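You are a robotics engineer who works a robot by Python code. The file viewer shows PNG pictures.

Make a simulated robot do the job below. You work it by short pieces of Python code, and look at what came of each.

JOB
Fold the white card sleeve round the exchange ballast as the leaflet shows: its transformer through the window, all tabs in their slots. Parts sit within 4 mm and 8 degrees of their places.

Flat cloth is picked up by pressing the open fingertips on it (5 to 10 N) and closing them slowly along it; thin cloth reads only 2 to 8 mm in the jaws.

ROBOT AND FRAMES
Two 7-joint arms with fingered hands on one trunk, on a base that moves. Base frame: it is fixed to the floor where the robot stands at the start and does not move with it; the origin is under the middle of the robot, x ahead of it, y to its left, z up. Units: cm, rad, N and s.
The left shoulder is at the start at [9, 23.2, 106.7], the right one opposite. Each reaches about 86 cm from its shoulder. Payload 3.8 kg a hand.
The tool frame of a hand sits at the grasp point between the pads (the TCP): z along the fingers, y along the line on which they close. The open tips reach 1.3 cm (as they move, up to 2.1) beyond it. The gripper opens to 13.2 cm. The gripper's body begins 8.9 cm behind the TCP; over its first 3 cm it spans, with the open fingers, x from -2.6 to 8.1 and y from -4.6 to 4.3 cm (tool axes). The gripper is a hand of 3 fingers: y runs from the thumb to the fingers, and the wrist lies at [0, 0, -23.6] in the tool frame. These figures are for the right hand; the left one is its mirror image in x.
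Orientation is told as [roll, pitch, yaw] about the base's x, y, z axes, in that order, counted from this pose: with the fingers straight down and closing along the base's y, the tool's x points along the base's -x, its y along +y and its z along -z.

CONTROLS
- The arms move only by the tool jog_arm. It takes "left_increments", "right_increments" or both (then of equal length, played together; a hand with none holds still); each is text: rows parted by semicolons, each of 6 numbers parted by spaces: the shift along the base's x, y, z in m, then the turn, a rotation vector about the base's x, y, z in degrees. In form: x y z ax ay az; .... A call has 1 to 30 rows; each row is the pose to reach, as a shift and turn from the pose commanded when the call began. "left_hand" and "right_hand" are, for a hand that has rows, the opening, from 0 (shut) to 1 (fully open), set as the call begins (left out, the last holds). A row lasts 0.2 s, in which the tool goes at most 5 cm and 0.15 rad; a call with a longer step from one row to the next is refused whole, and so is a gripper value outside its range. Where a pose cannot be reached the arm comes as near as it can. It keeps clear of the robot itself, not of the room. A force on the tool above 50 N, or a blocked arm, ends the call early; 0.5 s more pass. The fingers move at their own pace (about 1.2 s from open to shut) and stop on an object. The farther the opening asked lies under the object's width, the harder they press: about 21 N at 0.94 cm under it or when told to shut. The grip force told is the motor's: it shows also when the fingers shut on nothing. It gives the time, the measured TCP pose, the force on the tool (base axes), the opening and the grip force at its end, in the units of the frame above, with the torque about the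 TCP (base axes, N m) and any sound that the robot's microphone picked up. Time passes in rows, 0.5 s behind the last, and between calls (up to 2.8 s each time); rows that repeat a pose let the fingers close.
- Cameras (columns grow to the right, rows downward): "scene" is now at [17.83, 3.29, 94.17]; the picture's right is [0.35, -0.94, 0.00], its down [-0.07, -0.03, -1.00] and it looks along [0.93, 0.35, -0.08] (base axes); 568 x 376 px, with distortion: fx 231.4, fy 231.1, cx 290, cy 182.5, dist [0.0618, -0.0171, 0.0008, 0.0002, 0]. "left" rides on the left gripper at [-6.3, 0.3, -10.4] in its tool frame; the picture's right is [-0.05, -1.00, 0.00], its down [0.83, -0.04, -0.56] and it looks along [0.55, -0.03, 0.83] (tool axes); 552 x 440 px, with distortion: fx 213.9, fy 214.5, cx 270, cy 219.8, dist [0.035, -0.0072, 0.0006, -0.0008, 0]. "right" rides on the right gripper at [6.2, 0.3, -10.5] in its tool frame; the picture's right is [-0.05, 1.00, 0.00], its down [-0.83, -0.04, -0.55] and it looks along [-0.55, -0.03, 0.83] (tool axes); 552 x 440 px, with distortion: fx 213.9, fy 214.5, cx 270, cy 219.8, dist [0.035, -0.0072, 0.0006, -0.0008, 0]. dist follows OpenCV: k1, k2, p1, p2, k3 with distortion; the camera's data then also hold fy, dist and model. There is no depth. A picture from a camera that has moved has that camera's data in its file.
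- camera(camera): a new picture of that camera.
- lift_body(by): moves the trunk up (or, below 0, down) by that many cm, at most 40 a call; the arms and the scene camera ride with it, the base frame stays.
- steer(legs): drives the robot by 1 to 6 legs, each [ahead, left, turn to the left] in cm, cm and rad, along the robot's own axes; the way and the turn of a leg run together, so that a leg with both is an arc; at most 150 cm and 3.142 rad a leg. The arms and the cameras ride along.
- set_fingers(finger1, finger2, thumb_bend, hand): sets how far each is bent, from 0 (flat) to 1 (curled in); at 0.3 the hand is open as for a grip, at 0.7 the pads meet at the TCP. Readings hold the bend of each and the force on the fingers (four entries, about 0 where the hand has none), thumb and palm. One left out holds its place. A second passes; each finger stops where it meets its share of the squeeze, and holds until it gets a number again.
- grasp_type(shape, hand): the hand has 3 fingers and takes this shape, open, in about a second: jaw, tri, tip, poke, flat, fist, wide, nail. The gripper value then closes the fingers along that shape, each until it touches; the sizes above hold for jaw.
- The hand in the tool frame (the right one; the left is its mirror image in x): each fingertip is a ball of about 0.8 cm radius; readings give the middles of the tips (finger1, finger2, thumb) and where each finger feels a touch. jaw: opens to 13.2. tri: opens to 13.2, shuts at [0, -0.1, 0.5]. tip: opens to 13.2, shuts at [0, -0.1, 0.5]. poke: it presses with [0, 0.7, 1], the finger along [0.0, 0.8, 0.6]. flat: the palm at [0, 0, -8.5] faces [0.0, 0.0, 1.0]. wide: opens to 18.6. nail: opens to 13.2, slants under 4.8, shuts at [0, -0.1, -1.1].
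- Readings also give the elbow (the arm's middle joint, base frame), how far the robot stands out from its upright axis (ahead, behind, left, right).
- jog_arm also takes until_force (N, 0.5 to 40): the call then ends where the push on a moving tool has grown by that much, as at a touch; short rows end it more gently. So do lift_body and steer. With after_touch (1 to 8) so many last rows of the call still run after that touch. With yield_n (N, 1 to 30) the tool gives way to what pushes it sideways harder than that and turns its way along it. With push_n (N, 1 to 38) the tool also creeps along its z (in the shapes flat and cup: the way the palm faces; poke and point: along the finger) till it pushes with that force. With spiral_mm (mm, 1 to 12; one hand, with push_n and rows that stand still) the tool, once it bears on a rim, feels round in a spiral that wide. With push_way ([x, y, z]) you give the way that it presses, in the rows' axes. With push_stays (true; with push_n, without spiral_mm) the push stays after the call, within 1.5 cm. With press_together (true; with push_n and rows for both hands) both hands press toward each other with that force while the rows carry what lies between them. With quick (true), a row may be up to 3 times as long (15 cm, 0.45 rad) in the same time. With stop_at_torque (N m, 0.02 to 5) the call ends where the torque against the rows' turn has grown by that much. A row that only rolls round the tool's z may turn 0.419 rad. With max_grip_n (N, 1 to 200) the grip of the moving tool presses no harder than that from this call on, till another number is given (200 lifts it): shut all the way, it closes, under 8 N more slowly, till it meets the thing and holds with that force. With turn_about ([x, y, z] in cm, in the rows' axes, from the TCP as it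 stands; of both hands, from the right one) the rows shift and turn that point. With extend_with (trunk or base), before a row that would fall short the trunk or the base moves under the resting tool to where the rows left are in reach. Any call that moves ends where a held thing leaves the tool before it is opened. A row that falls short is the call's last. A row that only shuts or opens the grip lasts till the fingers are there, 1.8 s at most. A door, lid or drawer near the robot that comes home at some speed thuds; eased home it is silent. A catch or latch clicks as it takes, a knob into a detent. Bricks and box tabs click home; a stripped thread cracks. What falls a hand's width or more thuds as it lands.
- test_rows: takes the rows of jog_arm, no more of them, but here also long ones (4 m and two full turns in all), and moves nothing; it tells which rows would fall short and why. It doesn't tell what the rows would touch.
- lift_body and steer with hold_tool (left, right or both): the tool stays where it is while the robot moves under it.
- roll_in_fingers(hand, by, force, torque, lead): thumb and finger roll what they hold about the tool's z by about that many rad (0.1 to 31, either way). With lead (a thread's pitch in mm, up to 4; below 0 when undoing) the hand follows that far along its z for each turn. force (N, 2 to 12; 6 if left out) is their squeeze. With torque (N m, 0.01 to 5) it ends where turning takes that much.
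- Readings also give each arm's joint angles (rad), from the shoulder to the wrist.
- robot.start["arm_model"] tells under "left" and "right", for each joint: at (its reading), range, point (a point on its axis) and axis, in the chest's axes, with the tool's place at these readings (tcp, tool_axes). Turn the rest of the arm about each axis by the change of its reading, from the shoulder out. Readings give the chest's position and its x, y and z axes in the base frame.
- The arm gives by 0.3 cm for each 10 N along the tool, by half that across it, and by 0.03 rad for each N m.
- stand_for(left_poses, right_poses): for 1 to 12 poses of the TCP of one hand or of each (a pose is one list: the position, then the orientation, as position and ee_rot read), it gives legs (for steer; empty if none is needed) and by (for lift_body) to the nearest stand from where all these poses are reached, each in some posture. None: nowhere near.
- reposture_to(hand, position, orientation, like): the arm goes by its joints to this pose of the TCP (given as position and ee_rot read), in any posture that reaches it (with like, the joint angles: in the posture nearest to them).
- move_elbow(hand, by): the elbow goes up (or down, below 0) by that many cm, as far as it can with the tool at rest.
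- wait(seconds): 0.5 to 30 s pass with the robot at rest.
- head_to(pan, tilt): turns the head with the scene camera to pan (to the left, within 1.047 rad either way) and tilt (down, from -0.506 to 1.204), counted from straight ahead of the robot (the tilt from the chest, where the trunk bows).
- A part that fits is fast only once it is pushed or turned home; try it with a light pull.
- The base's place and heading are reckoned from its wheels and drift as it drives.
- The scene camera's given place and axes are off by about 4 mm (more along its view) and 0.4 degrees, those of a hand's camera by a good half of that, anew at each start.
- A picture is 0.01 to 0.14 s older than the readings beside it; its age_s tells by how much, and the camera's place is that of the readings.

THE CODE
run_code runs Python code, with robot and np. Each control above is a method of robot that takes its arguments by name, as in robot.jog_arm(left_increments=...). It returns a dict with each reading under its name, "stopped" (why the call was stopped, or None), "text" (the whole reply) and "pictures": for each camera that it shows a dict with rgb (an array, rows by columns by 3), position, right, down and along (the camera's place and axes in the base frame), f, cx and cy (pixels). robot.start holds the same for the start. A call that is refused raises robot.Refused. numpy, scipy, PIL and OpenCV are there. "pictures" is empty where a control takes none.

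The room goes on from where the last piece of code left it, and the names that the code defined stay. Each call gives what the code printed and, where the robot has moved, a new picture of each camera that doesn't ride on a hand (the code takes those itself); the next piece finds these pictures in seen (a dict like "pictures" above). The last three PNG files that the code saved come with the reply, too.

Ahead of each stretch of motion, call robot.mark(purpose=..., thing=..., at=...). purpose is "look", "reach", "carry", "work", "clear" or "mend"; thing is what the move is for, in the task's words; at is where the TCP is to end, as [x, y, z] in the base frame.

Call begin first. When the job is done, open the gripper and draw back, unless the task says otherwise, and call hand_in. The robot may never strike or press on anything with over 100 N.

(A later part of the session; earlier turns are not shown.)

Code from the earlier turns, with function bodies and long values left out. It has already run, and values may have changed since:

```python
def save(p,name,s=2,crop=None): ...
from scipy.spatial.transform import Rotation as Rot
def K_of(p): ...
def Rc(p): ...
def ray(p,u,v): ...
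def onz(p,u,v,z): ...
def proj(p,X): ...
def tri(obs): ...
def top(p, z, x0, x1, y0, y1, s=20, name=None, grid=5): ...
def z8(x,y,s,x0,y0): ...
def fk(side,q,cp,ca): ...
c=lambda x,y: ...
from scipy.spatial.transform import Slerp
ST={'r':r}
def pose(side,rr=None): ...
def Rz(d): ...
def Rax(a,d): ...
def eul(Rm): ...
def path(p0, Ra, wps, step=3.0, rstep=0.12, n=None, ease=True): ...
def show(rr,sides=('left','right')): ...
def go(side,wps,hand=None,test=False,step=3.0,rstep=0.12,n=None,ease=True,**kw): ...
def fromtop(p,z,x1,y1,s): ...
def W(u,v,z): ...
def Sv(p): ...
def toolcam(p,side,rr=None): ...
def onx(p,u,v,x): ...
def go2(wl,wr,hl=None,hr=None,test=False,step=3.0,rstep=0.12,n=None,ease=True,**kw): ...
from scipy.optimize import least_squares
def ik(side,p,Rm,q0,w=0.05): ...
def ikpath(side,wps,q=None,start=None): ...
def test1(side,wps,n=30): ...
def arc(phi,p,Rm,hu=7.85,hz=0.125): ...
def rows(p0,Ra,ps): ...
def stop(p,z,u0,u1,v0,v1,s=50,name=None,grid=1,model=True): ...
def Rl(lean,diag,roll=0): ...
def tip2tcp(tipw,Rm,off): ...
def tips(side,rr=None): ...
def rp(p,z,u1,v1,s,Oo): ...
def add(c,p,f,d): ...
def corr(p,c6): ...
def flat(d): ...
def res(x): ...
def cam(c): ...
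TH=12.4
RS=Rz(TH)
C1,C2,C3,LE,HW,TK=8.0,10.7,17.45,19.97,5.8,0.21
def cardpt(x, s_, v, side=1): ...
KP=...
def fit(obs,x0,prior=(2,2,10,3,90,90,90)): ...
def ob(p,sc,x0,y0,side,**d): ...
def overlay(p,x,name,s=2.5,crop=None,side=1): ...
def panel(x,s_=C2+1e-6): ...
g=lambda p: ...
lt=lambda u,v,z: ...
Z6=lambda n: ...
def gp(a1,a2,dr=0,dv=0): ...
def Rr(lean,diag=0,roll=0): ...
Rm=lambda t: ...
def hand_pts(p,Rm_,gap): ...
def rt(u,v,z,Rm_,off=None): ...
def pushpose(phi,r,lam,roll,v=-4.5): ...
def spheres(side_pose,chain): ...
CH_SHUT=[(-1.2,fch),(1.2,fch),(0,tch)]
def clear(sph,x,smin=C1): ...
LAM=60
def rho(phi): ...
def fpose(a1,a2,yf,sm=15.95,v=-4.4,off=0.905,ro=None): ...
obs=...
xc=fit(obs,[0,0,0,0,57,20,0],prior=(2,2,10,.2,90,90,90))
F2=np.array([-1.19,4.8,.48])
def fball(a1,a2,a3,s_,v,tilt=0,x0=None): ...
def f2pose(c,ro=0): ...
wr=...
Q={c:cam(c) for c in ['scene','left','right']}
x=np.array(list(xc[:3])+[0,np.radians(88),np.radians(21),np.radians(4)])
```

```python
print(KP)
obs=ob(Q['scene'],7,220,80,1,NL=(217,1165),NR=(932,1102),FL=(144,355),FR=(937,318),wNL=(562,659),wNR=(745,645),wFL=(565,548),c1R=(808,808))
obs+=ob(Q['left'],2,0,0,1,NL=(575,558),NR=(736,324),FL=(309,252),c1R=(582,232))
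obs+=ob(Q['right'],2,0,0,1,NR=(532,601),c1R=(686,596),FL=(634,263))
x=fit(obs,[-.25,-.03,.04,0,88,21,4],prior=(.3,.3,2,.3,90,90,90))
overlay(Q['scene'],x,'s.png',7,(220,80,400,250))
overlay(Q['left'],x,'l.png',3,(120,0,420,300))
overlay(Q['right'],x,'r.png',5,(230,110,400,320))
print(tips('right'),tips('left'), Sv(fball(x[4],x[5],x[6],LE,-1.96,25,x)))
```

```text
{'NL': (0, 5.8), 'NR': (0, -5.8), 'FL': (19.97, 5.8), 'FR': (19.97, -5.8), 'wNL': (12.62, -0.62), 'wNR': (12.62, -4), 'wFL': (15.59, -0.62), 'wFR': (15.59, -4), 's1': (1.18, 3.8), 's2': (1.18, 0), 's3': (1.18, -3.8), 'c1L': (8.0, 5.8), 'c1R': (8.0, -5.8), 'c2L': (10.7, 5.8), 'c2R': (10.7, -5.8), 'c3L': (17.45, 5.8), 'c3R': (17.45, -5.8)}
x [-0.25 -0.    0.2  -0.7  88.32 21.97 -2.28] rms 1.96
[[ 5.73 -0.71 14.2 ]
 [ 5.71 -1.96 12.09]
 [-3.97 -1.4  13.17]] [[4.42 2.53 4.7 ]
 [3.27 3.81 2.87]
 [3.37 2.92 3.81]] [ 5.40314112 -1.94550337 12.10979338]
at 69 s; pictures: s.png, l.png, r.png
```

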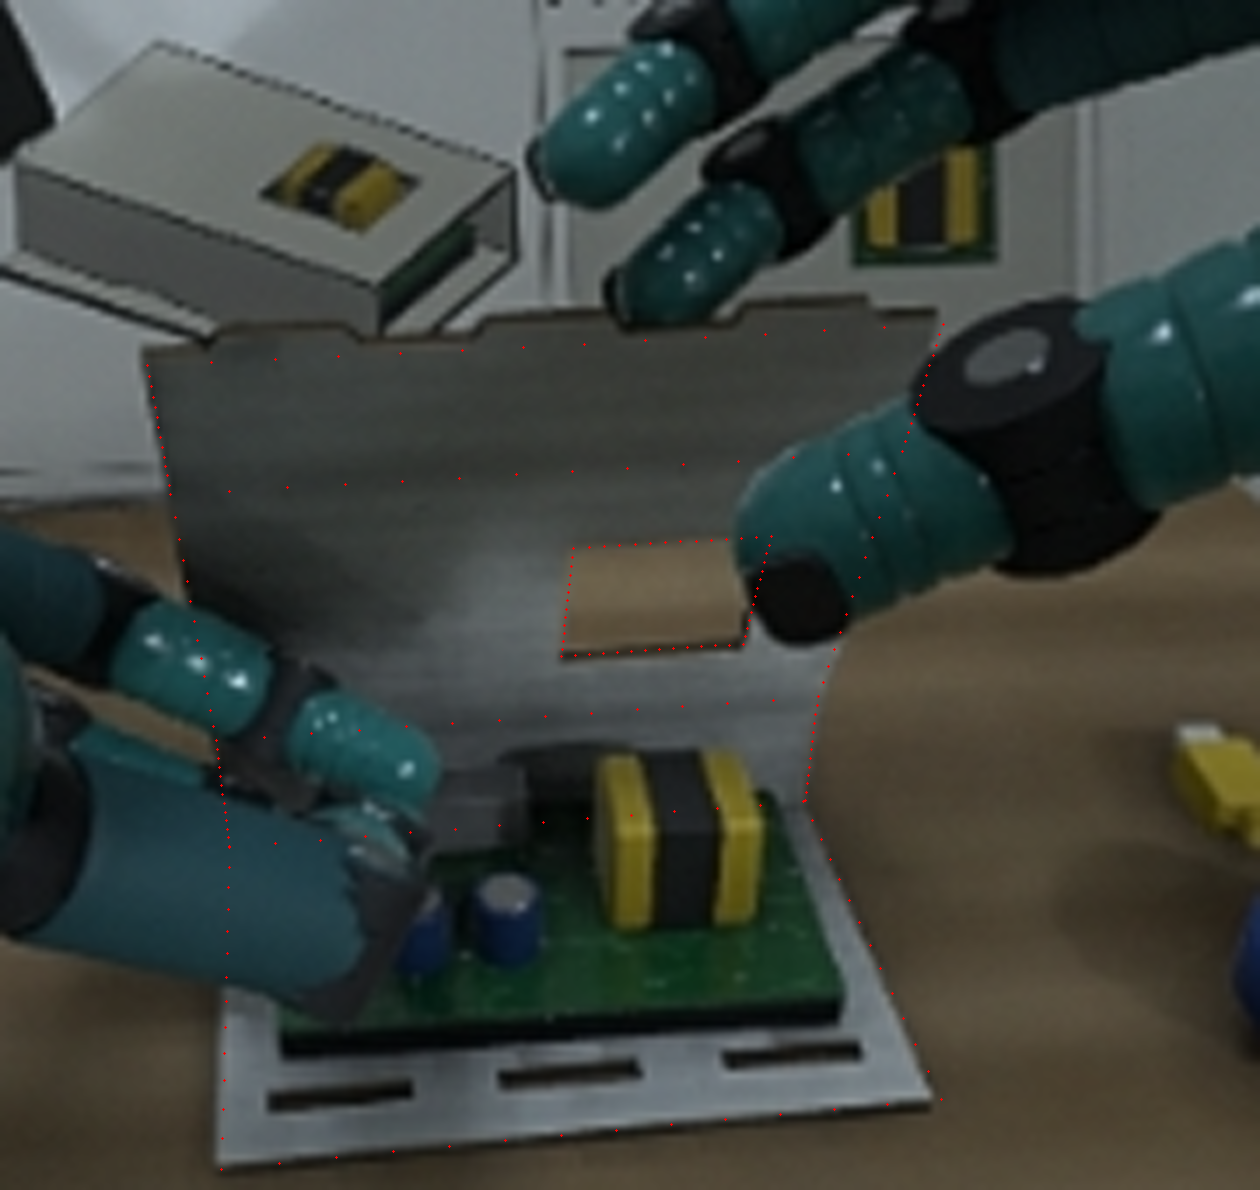

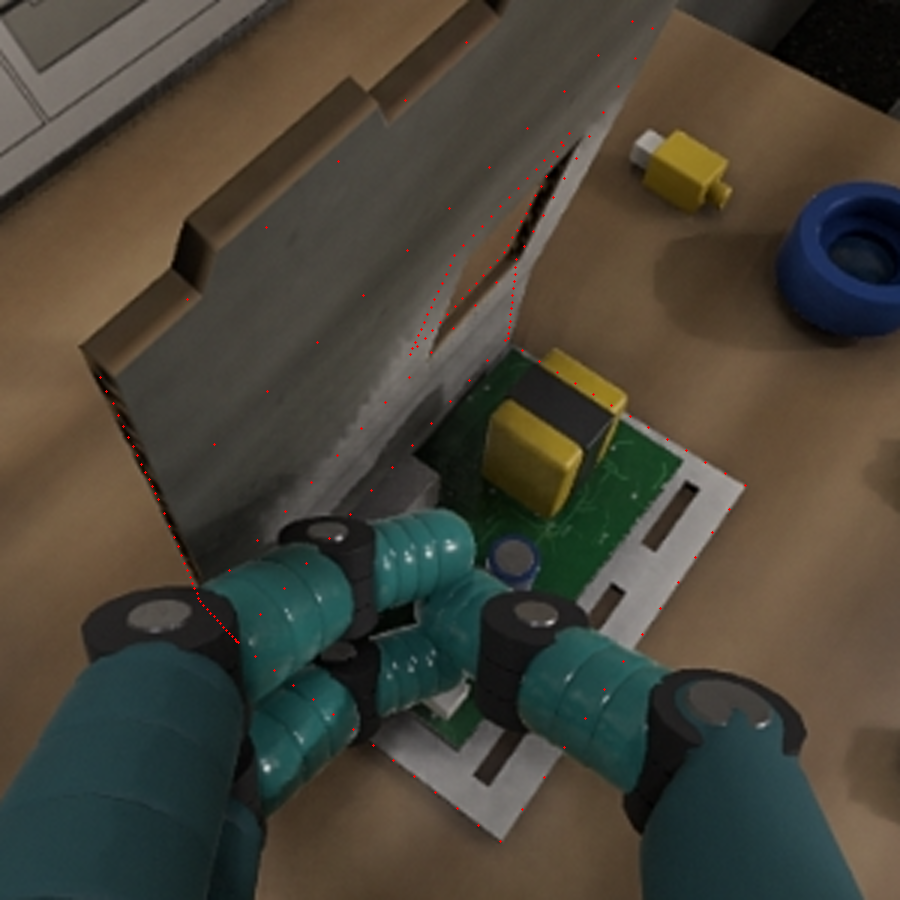

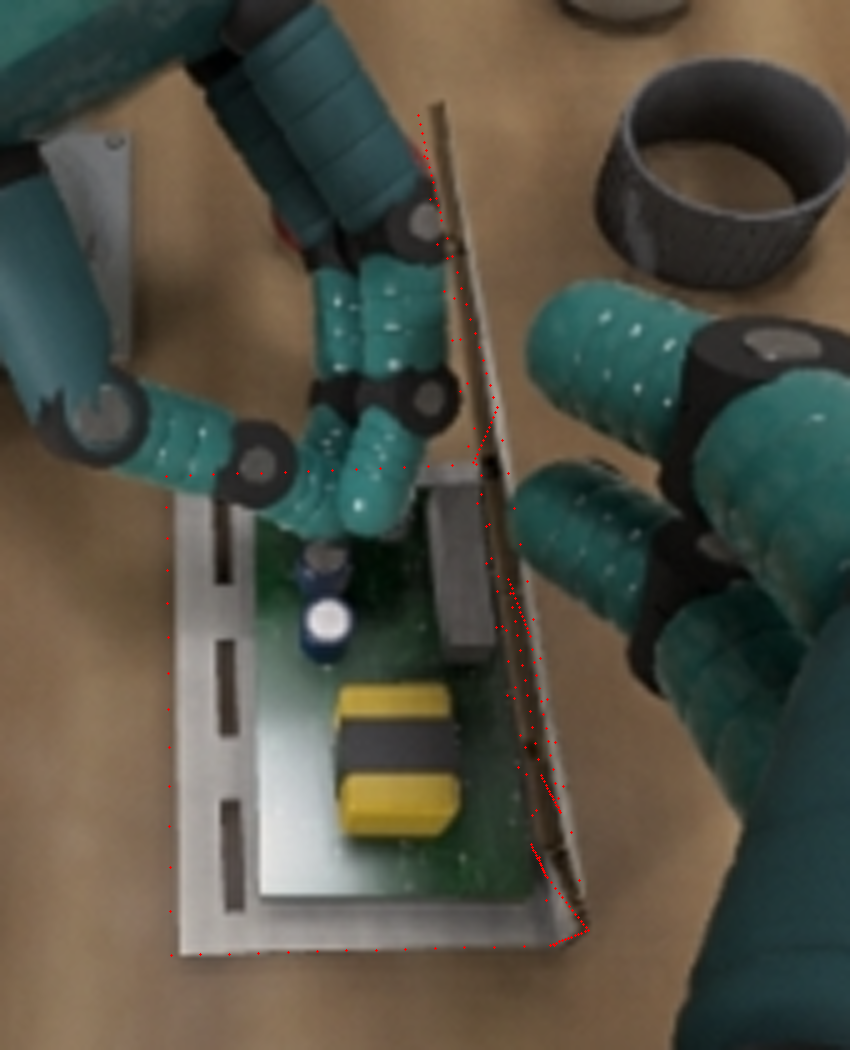

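```python
save(Q['left'],'l.png',8,(240,20,380,180))
save(Q['left'],'l2.png',8,(135,60,260,210))
save(Q['right'],'r.png',10,(300,200,370,310))
rr=ST['r']; print([k for k in rr if 'right' in k]); print(rr['text'])
```

```text
['right_position', 'right_ee_rot', 'right_force', 'right_moment', 'right_finger_gap', 'right_grip_force', 'right_shape', 'right_bend', 'right_finger forces', 'right_fingertips', 'right_touch', 'right_joint angles', 'right_elbow', "right joints allow a turn about the tool's z of"]
clock: 68.7
left_position: [65.16, -5.85, 88.97]
left_ee_rot: [0.009, -0.879, -0.761]
left_force: [0.3, -0.4, 9.0]
left_still pressing with: 9
left_moment: [0.05, -0.02, 0.03]
left_finger_gap: 0.01
left_grip_force: 12.2
left_shape: jaw
left_bend: [0.72, 0.73, 0.7]
left_finger forces: [0.0, 15.0, 0.1, 0.0, 0.0, 0.0]
left_fingertips: [[-1.28, 0.43, 0.41], [1.22, 0.19, 0.26], [-0.01, -0.22, 0.26]]
left_touch: [-, [1.22, 0.17, 0.7], -]
left_joint angles: [1.056, 0.908, -1.285, 2.206, -2.637, 0.78, -0.756]
left_elbow: [40.8, 34.32, 107.81]
right_position: [63.75, -11.27, 98.39]
right_ee_rot: [-0.013, 1.044, -1.366]
right_force: [0.8, -0.5, -0.3]
right_moment: [0.03, 0.0, -0.03]
right_finger_gap: 8.0
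right_grip_force: 0.0
right_shape: nail
right_bend: [0.46, 0.46, 0.46]
right_finger forces: [0.1, 0.7, 0.0, 0.0, 0.0, 0.0]
right_fingertips: [[1.26, 4.83, 0.5], [-1.19, 4.83, 0.48], [-0.03, -4.86, 0.45]]
right_touch: [-, [-1.42, 4.08, 0.74], -]
right_joint angles: [0.888, 1.178, -0.855, 2.054, 2.07, -0.757, 0.667]
right_elbow: [55.26, -58.03, 111.14]
right joints allow a turn about the tool's z of: [2.967, -3.84]
trunk travel left (down, up): [-48.0, 0.2]
robot x, y, heading: [25.39, -13.54, 0.217]
stands out: [45.3, 28.0, 49.6, 57.2]
chest position: [23.68, -13.91, 118.19]
chest axes: [[0.9681, 0.2143, -0.1296], [-0.2162, 0.9764, 0.0001], [0.1266, 0.028, 0.9916]]
head pan, tilt: [-0.122, 0.618]
at 69 s; pictures: l.png, l2.png, r.png
```

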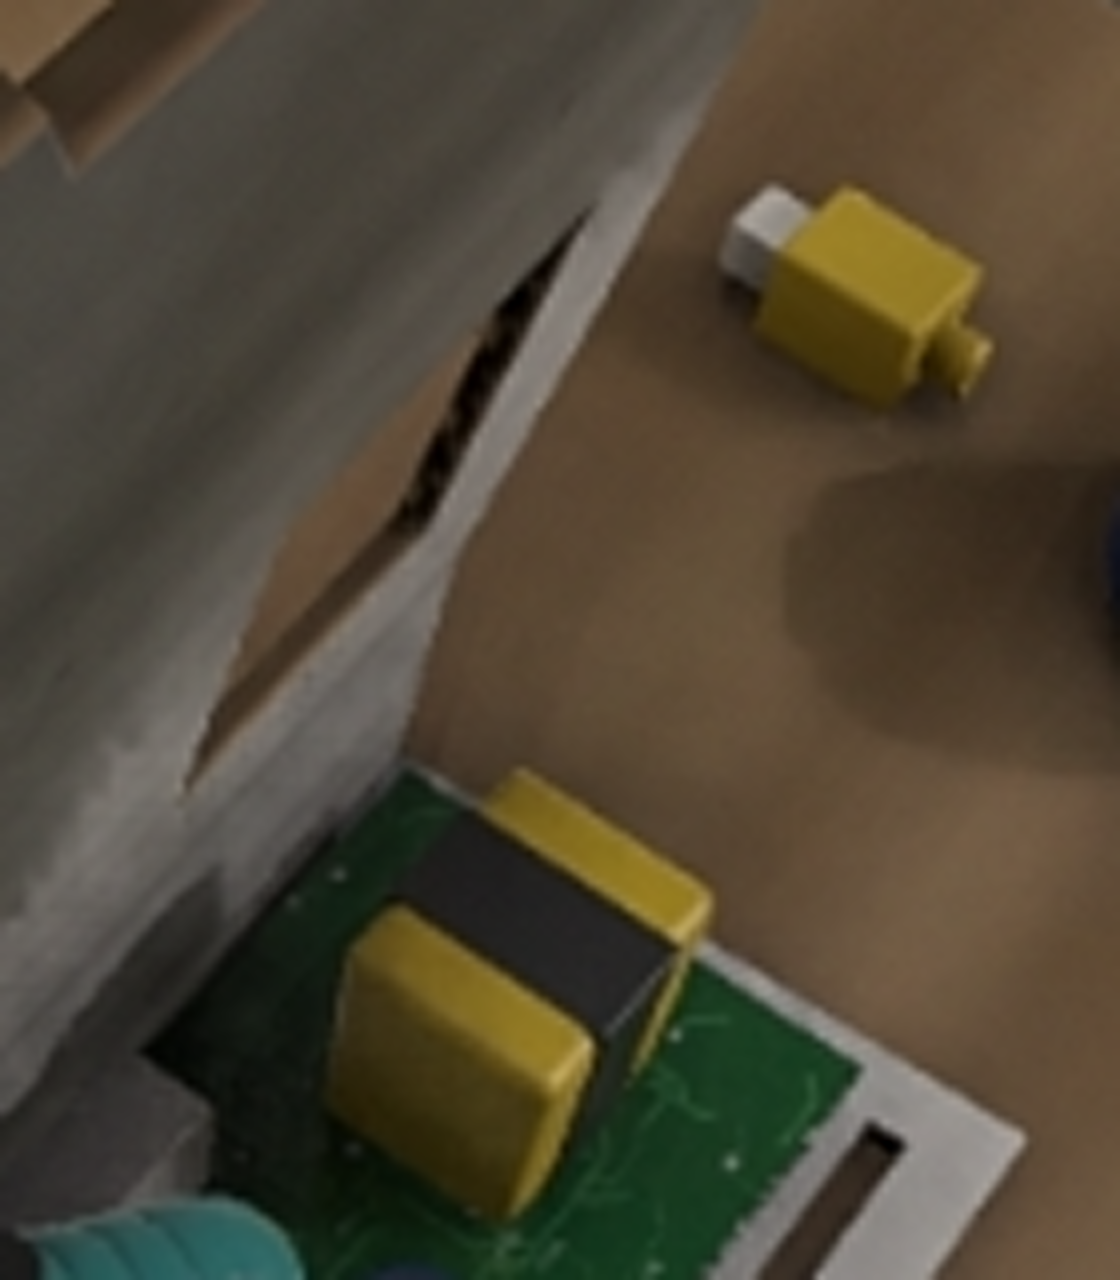

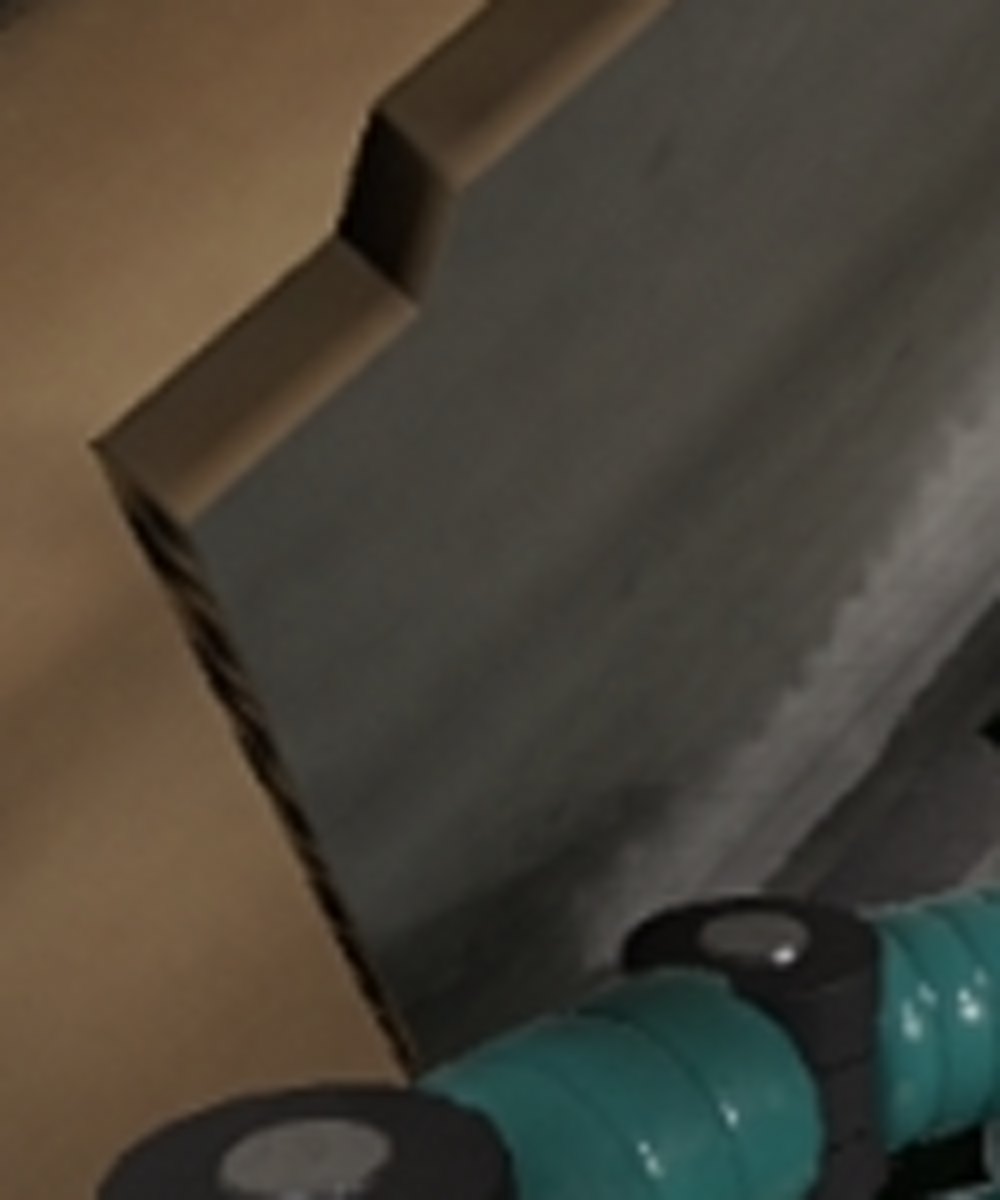

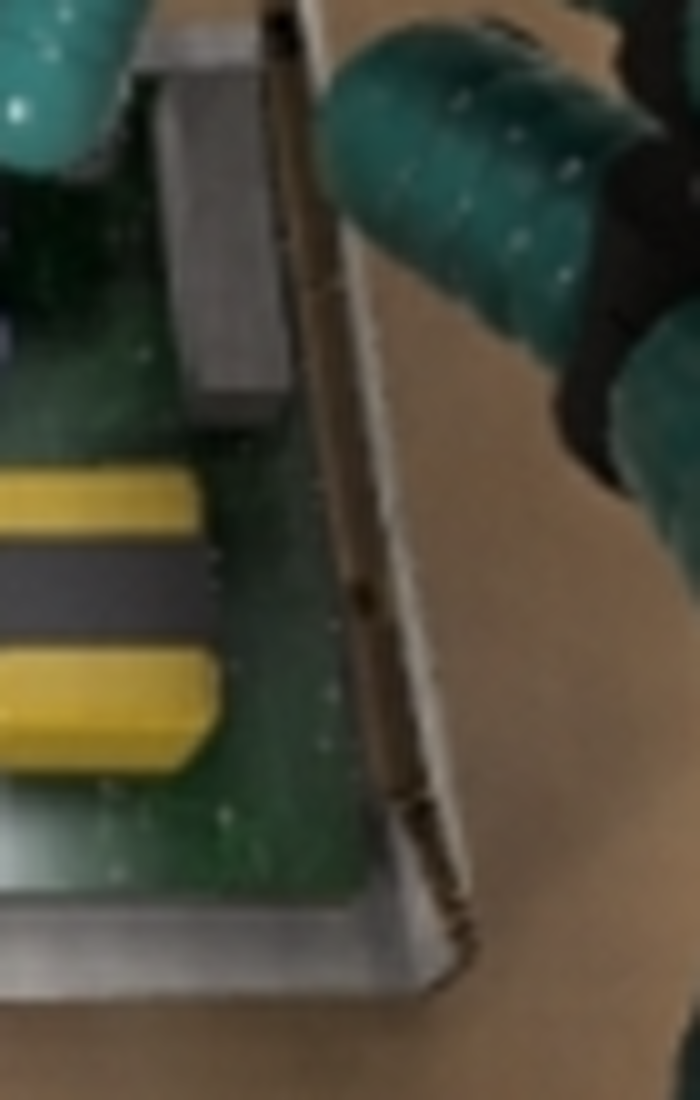

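```python
def fit2(obs,x0,prior=(.3,.3,2,.3,90,90,90),sc=.12,verbose=True):
    cams=[]
    for o in obs:
        if not any(o[0] is c for c in cams): cams.append(o[0])
    x0=np.array(x0,float)
    def f(y):
        x=y[:7]; o=[]
        for p,k,uv,sd in obs:
            i=[p is c for c in cams].index(True)
            o+=list((proj(p,cardpt(x,*KP[k],sd)-RS@y[7+3*i:10+3*i])[0]-uv)/0.7)
        return np.array(o+list((x-x0)/np.array(prior))+list(y[7:]/sc))
    s=least_squares(f,np.concatenate([x0,np.zeros(3*len(cams))])); n=2*len(obs)
    cov=np.linalg.inv(s.jac.T@s.jac)
    if verbose:
        print('x',s.x[:7].round(2),'sd',np.sqrt(np.diag(cov))[:7].round(2),'rms',np.sqrt(np.mean(s.fun[:n]**2)).round(2),'cam offs',s.x[7:].round(2))
        print([(o[1],(s.fun[2*i:2*i+2]*.7).round(1).tolist()) for i,o in enumerate(obs)])
    return s.x[:7]
obs=ob(Q['scene'],7,220,80,1,NL=(217,1165),NR=(932,1102),FL=(144,355),FR=(937,318),wNL=(562,659),wNR=(745,645),wFL=(565,548),c1R=(808,808))
obs+=ob(Q['left'],2,0,0,1,NL=(575,558))+ob(Q['left'],8,240,20,1,NR=(1028,1137),c1R=(405,760),c2R=(462,555),wNL=(183,803),wNR=(428,530),wFR=(602,203),wFL=(295,510))+ob(Q['left'],8,135,60,1,FL=(190,525))+ob(Q['left'],8,135,60,-1,FL=(90,442))
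obs+=ob(Q['right'],2,0,0,1,NR=(532,601),FL=(634,263))+ob(Q['right'],10,300,200,1,c1R=(415,990),c2R=(455,945),FR=(388,800))
x=fit2(obs,[-.25,-.03,.04,0,88,21,4])
print(Sv(cardpt(x,LE,-1.96,-1)),Sv(cardpt(x,C2,-1.96,0)),tips('right')[1])
```

```text
x [-1.900e-01  3.000e-02 -2.400e-01 -2.100e-01  9.566e+01  1.109e+01
  1.370e+00] sd [0.07 0.07 0.16 0.23 0.89 1.23 1.28] rms 1.27 cam offs [-0.01 -0.06  0.06  0.15  0.05  0.08 -0.15 -0.    0.05]
[('NL', [-0.2, 0.2]), ('NR', [0.3, -0.1]), ('FL', [-0.2, 0.2]), ('FR', [0.5, -0.0]), ('wNL', [-0.2, 0.3]), ('wNR', [-0.2, 0.5]), ('wFL', [0.9, -0.3]), ('c1R', [-0.9, -1.1]), ('NL', [-0.3, 1.5]), ('NR', [1.0, 1.0]), ('c1R', [-0.6, -1.4]), ('c2R', [0.4, 0.3]), ('wNL', [-0.7, -0.1]), ('wNR', [0.2, 0.1]), ('wFR', [-0.4, -0.7]), ('wFL', [-0.9, 1.6]), ('FL', [-1.7, -2.0]), ('FL', [2.2, 1.1]), ('NR', [-0.4, 0.1]), ('FL', [-0.8, 0.2]), ('c1R', [1.1, 0.3]), ('c2R', [0.1, 1.9]), ('FR', [-0.1, -1.5])]
[ 4.95169936 -1.95412156 11.66490362] [ 7.54804116 -1.96521753  2.76395121] [ 5.71 -1.96 12.09]
at 69 s; pictures: none, as the robot has not moved
```

```python
xc=x.copy(); xc[3]=0
def normal(side='right',i=1,rr=None):
    rr=rr or ST['r']; p,Rm=pose(side,rr); t=rr[side+'_touch']
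    if isinstance(t,str):
        import ast; t=ast.literal_eval(t.replace('-,','None,').replace('-]','None]'))
    if t[i] is None or t[i]=='-': print('no touch'); return
    d=RS.T@Rm@(np.array(rr[side+'_fingertips'][i])-np.array(t[i])); print('ball-contact',d.round(2),'normal',np.degrees(np.arctan2(d[2],d[0])).round(0),'F(sleeve)',(RS.T@np.array(rr[side+'_force'])).round(1),'ff',rr[side+'_finger forces'][:3]); return d
print(repr(rr['right_touch'])); normal()
p,Rm=pose('right'); RRF=Rm.copy()
tgt=p+RS@np.array([-.32,.25,.31])
robot.mark(purpose='work',thing='white card sleeve',at=tgt.tolist())
rr=go('right',[(tgt,RRF)],n=3); normal(); print(tips('right'))
Q={c:cam(c) for c in ['scene','left','right']}
save(Q['scene'],'s.png',7,(220,80,400,250)); save(Q['right'],'r.png',5,(230,110,400,320))
```

```text
[None, [-1.42, 4.08, 0.74], None]
ball-contact [ 0.75 -0.11  0.32] normal 23.0 F(sleeve) [ 0.7 -0.7 -0.3] ff [0.1, 0.7, 0.0]
stopped: None t 69.7
right [63.36, -11.11, 98.73] [-0.012, 1.045, -1.363] F [-0.7, 0.4, 0.6] M [0.0, -0.05, 0.01] gap 7.92 grip 0.0 
   tips [[1.26, 4.83, 0.5], [-1.14, 4.64, 0.62], [-0.03, -4.86, 0.45]] ff [0.0, 0.6, 0.1, 0.1, 0.0, 0.0] q [0.894, 1.183, -0.855, 2.068, 2.066, -0.75, 0.682]
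   left_still pressing with : 9
   left_touch : [None, [1.23, 0.18, 0.75], None]
   right_touch : [None, [-1.75, 4.31, 0.93], None]
   right joints allow a turn about the tool's z of : [2.967, -3.84]
ball-contact [0.33 0.04 0.68] normal 64.0 F(sleeve) [-0.6  0.5  0.6] ff [0.0, 0.6, 0.1]
[[ 5.38 -0.46 14.54]
 [ 5.18 -1.56 12.4 ]
 [-4.32 -1.17 13.51]]
at 70 s; pictures: scene, s.png, r.png
```

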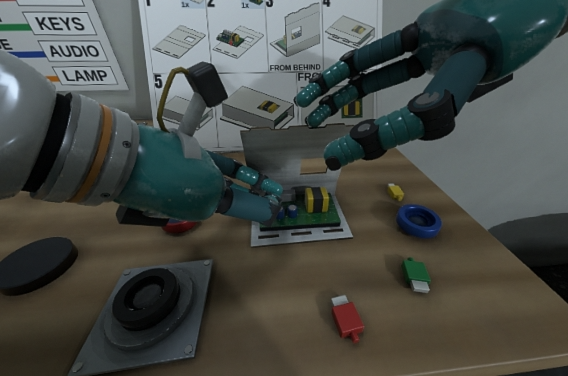

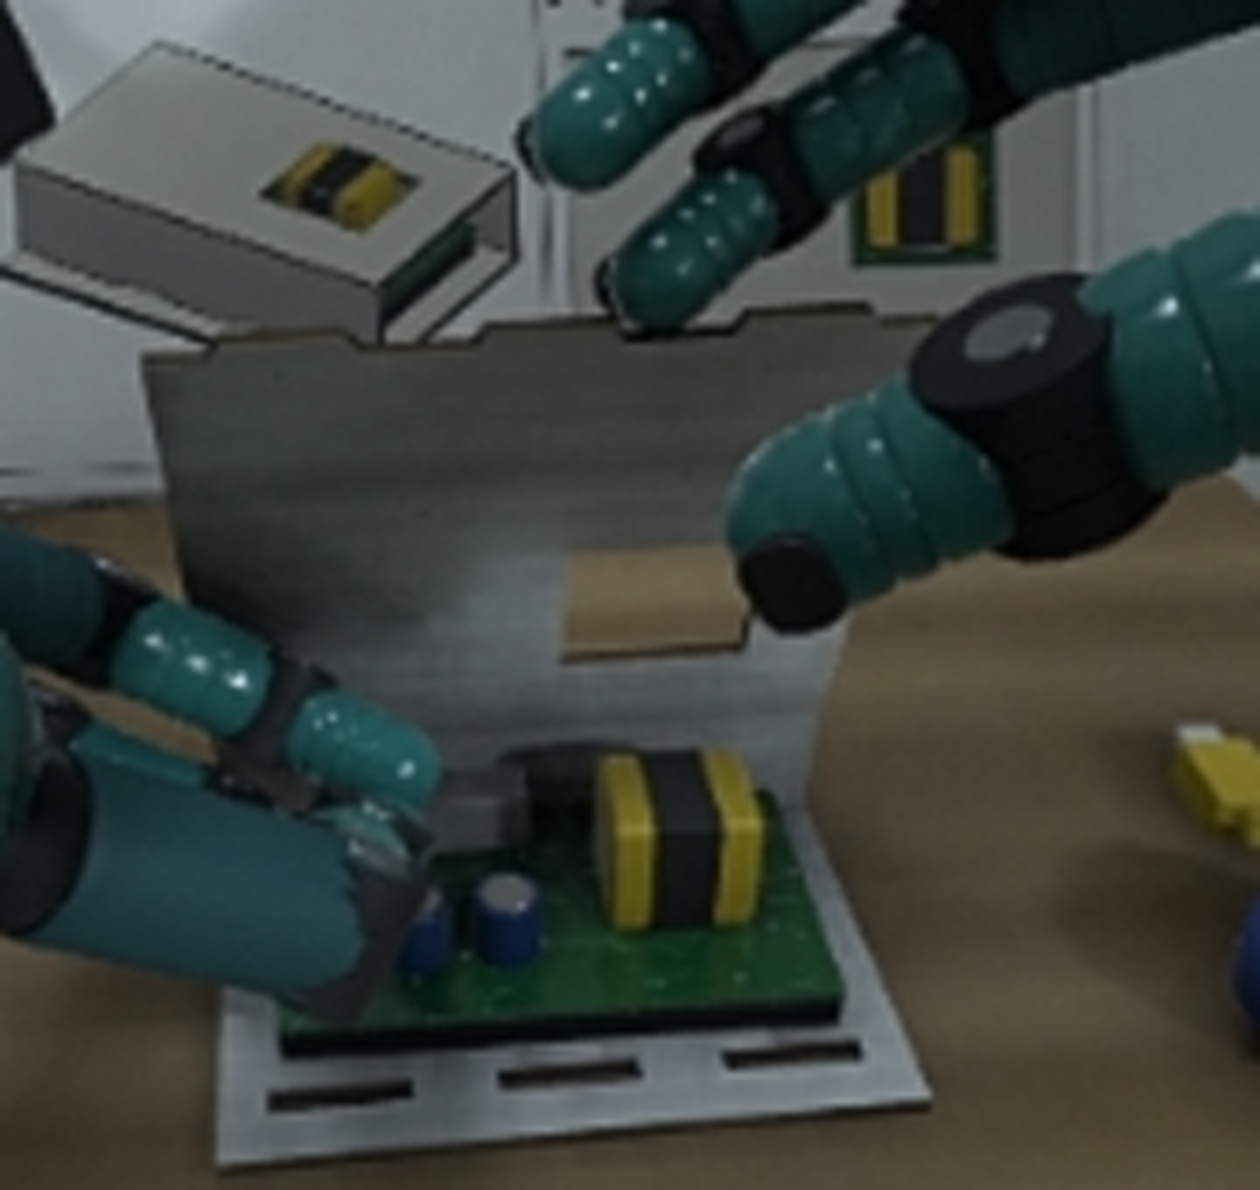

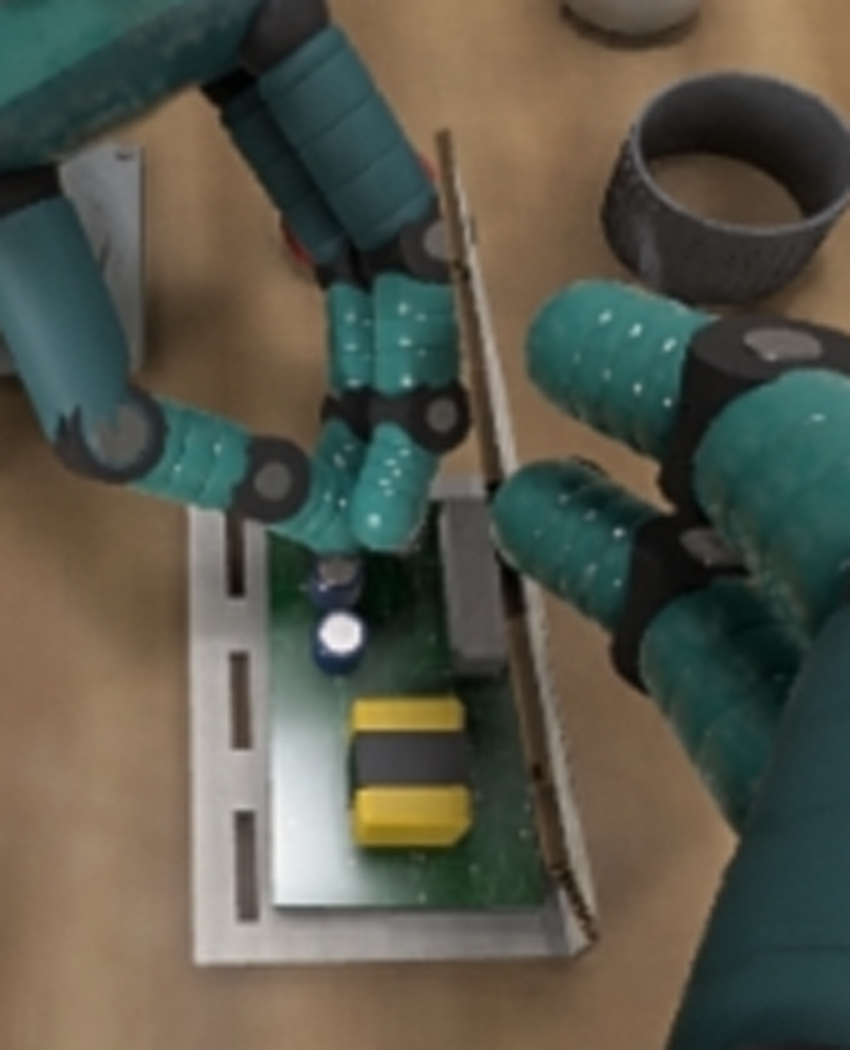

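```python
def edge(a1,a2,a3,v=-1.6,s_=None):
    x=xc.copy(); x[3:7]=0,a1,a2,a3; return cardpt(x,LE if s_ is None else s_,v,-1)
obs=ob(Q['scene'],7,220,80,1,NL=(217,1165),NR=(932,1102),FL=(144,361),wNL=(562,662),wNR=(745,648),wFL=(566,553),c1R=(808,808))
obs+=ob(Q['right'],5,230,110,1,NR=(197,963),FL=(436,130),c1R=(575,955),c2R=(587,940),FR=(546,865))
x=fit2(obs,[-.19,.03,-.2,0,96,12,1.5],prior=(.05,.05,.2,.1,3,3,2))
print(Sv(edge(*x[4:])),tips('right')[1])
print(CH_SHUT)
def Rlp(lean,pitch,diag=0): return Rz(TH)@Rax([0,1,0],pitch)@Rz(-TH)@Rl(lean,diag)
pl,RL0=pose('left'); pr,_=pose('right')
print(Sv(pl), (RS.T@Rlp(22,-6)).round(2))
A0=x[4:].copy()
n=13
a2s=[14,16,17.5,19,21,23,25.5,28,31,34,37,39.5,40.5]
angs=[(np.interp(a,[12,30,45],[A0[0],95,94.5]),a,np.interp(a,[12,25],[A0[2],4])) for a in a2s]
psr=[(pr+edge(*a)-edge(*A0),RRF) for a in angs]
RLW=Rlp(24,-6); PLW=W(3.7,9.8,7.0)
zl=RL0[:,2]
psl=[(pl+np.array([0,0,.3]),RL0),(pl+np.array([0,0,.6])-zl*.5,RL0)]+path(pl+np.array([0,0,.6])-zl*.5,RL0,[(pl+np.array([0,0,.3])-zl*4.5+RS@np.array([.5,1.5,0]),Slerp([0,1],Rot.from_matrix([RL0,RLW]))(.22).as_matrix()),(PLW,RLW)],step=1.3,rstep=.1,n=n-2,ease=True)
for a,(p,Rm),(p2,_) in zip(angs,psl,psr):
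    xx=xc.copy(); xx[4:]=a
    print(np.round(a,1),Sv(p).round(1),round(clear(spheres((p,Rm),CH_SHUT),xx),2),Sv(p2+RRF@F2).round(2))
A={'left_increments':rows(pl,RL0,psl),'right_increments':rows(pr,pose('right')[1],psr)}
print(robot.test_rows(**A)['text'])
```

```text
x [-1.800e-01  5.000e-02 -2.300e-01 -0.000e+00  9.651e+01  1.100e+01
  1.210e+00] sd [0.04 0.04 0.15 0.1  1.15 1.48 1.82] rms 0.71 cam offs [ 0.01 -0.04  0.05 -0.06 -0.08 -0.02]
[('NL', [-0.1, 0.3]), ('NR', [0.4, -0.1]), ('FL', [-0.3, 0.4]), ('wNL', [-0.1, 0.1]), ('wNR', [0.0, 0.4]), ('wFL', [1.0, -0.5]), ('c1R', [-0.9, -1.2]), ('NR', [-0.8, 0.1]), ('FL', [-0.1, 0.4]), ('c1R', [-0.0, 0.3]), ('c2R', [0.3, 0.6]), ('FR', [0.2, -0.7])]
[ 4.76100275 -1.59330329 11.64553383] [ 5.18 -1.56 12.4 ]
[(-1.2, [((0.43, 0.41), 0.8), (array([ 1.75, -1.98]), 1.0), (array([ 3.02, -4.87]), 1.2), ((3.3, -9), 1.2)]), (1.2, [((0.43, 0.41), 0.8), (array([ 1.75, -1.98]), 1.0), (array([ 3.02, -4.87]), 1.2), ((3.3, -9), 1.2)]), (0, [((-0.22, 0.26), 0.85), (array([-1.49, -2.01]), 1.05), (array([-3.54, -4.35]), 1.3), ((-3, -9), 1.3)])]
[3.43105317 3.21906383 3.97      ] [[ 0.04  0.99  0.1 ]
 [ 0.93  0.   -0.37]
 [-0.37  0.1  -0.92]]
[96.3 14.   1.6] [3.4 3.2 4.3] 0.24 [ 4.89 -1.71 12.28]
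[96.2 16.   2.1] [3.2 3.5 4.9] 0.16 [ 4.6  -1.71 12.16]
[96.  17.5  2.4] [3.1 3.9 5.1] 0.09 [ 4.39 -1.71 12.07]
[95.9 19.   2.7] [2.8 4.8 5.6] 0.18 [ 4.18 -1.71 11.98]
[95.8 21.   3.1] [2.5 5.9 6.2] 0.48 [ 3.91 -1.71 11.84]
[95.6 23.   3.6] [2.1 7.  6.8] 0.82 [ 3.64 -1.71 11.69]
[95.4 25.5  4. ] [2.1 7.8 7.1] 0.91 [ 3.31 -1.71 11.5 ]
[95.2 28.   4. ] [2.4 8.2 7.1] 0.83 [ 3.01 -1.71 11.3 ]
[95. 31.  4.] [2.7 8.6 7.1] 0.89 [ 2.64 -1.71 11.04]
[94.9 34.   4. ] [3.  9.  7.1] 1.12 [ 2.28 -1.7  10.75]
[94.8 37.   4. ] [3.4 9.4 7. ] 1.45 [ 1.93 -1.7  10.45]
[94.7 39.5  4. ] [3.6 9.7 7. ] 1.75 [ 1.65 -1.7  10.18]
[94.6 40.5  4. ] [3.7 9.8 7. ] 1.89 [ 1.54 -1.7  10.07]
every row is in reach
left fingertips at the last pose, as now bent (base frame): [[64.5, -0.3, 91.6], [63.9, 1.8, 90.7], [63.7, 0.7, 91.1]]
right fingertips at the last pose, as now bent (base frame): [[64.1, -9.8, 97.1], [64.2, -11.0, 95.0], [54.8, -12.6, 96.2]]
at 70 s; pictures: scene
```

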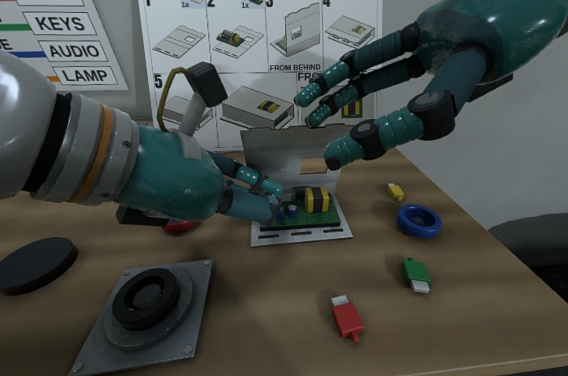

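```python
a2s=[13,14.5,15.5,16.5,18,20,23,26,29,32,35,37,38]
angs=[(np.interp(a,[11,30,45],[A0[0],95,94.5]),a,np.interp(a,[11,25],[A0[2],4])) for a in a2s]
psr=[(pr+edge(*a)-edge(*A0),RRF) for a in angs]
p2=pl+np.array([0,0,.6])-zl*.5+RS@np.array([-.3,0,0])
psl=[(pl+np.array([0,0,.35]),RL0),(p2,RL0)]+path(p2,RL0,[(pl+np.array([0,0,.3])-zl*4.5+RS@np.array([0,1.5,0]),Slerp([0,1],Rot.from_matrix([RL0,RLW]))(.22).as_matrix()),(PLW,RLW)],step=1.3,rstep=.1,n=n-2,ease=True)
cl=[]
for a,(p,Rm) in zip(angs,psl):
    xx=xc.copy(); xx[4:]=a; cl.append(round(clear(spheres((p,Rm),CH_SHUT),xx),2))
print(cl)
A={'left_increments':rows(pl,RL0,psl),'right_increments':rows(pr,pose('right')[1],psr)}
robot.mark(purpose='work',thing='white card sleeve',at=psr[-1][0].tolist())
rr=robot.jog_arm(**A); ST['r']=rr; show(rr); normal(); print(tips('right'),Sv(pose('left')[0]))
Q={c:cam(c) for c in ['scene','left','right']}
xx=xc.copy(); xx[4:]=angs[-1]
overlay(Q['scene'],xx,'s.png',7,(220,80,400,250)); overlay(Q['right'],xx,'r.png',4,(200,100,440,330)); overlay(Q['left'],xx,'l.png',2.5)
```

```text
[np.float64(0.31), np.float64(0.55), np.float64(0.56), np.float64(0.73), np.float64(1.06), np.float64(1.43), np.float64(1.43), np.float64(1.18), np.float64(1.08), np.float64(1.18), np.float64(1.44), np.float64(1.71), np.float64(1.85)]
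stopped: None t 72.7
left [63.91, 0.83, 91.5] [0.111, -0.409, -1.392] F [0.5, -0.1, 0.2] M [-0.01, 0.0, 0.01] gap 0.01 grip 12.5 
   tips [[-1.28, 0.43, 0.41], [1.18, 0.33, 0.28], [-0.04, -0.21, 0.21]] ff [0.1, 0.1, 0.0, 0.1, 0.0, 0.0] q [1.587, 1.03, -1.566, 2.044, -1.611, 0.833, -1.815]
right [59.98, -11.81, 96.62] [-0.012, 1.045, -1.362] F [1.3, -0.2, 1.1] M [0.02, -0.03, 0.02] gap 7.97 grip 0.0 
   tips [[1.26, 4.83, 0.5], [-1.2, 4.73, 0.44], [-0.03, -4.86, 0.45]] ff [0.0, 0.7, 0.0, 0.1, 0.1, 0.0] q [0.82, 1.222, -0.881, 2.182, 1.991, -0.668, 0.71]
   right_touch : [None, [-1.45, 4.29, 0.67], None]
   left joints allow a turn about the tool's z of : [1.047, -4.712]
   right joints allow a turn about the tool's z of : [2.967, -3.84]
ball-contact [ 0.44 -0.07  0.33] normal 37.0 F(sleeve) [ 1.2 -0.5  1.1] ff [0.0, 0.7, 0.0]
[[ 1.92 -0.41 12.43]
 [ 1.81 -1.7  10.33]
 [-7.77 -1.13 11.4 ]] [ 3.6446448  10.01165381  6.5       ]
at 73 s; pictures: scene, s.png, r.png, l.png
```

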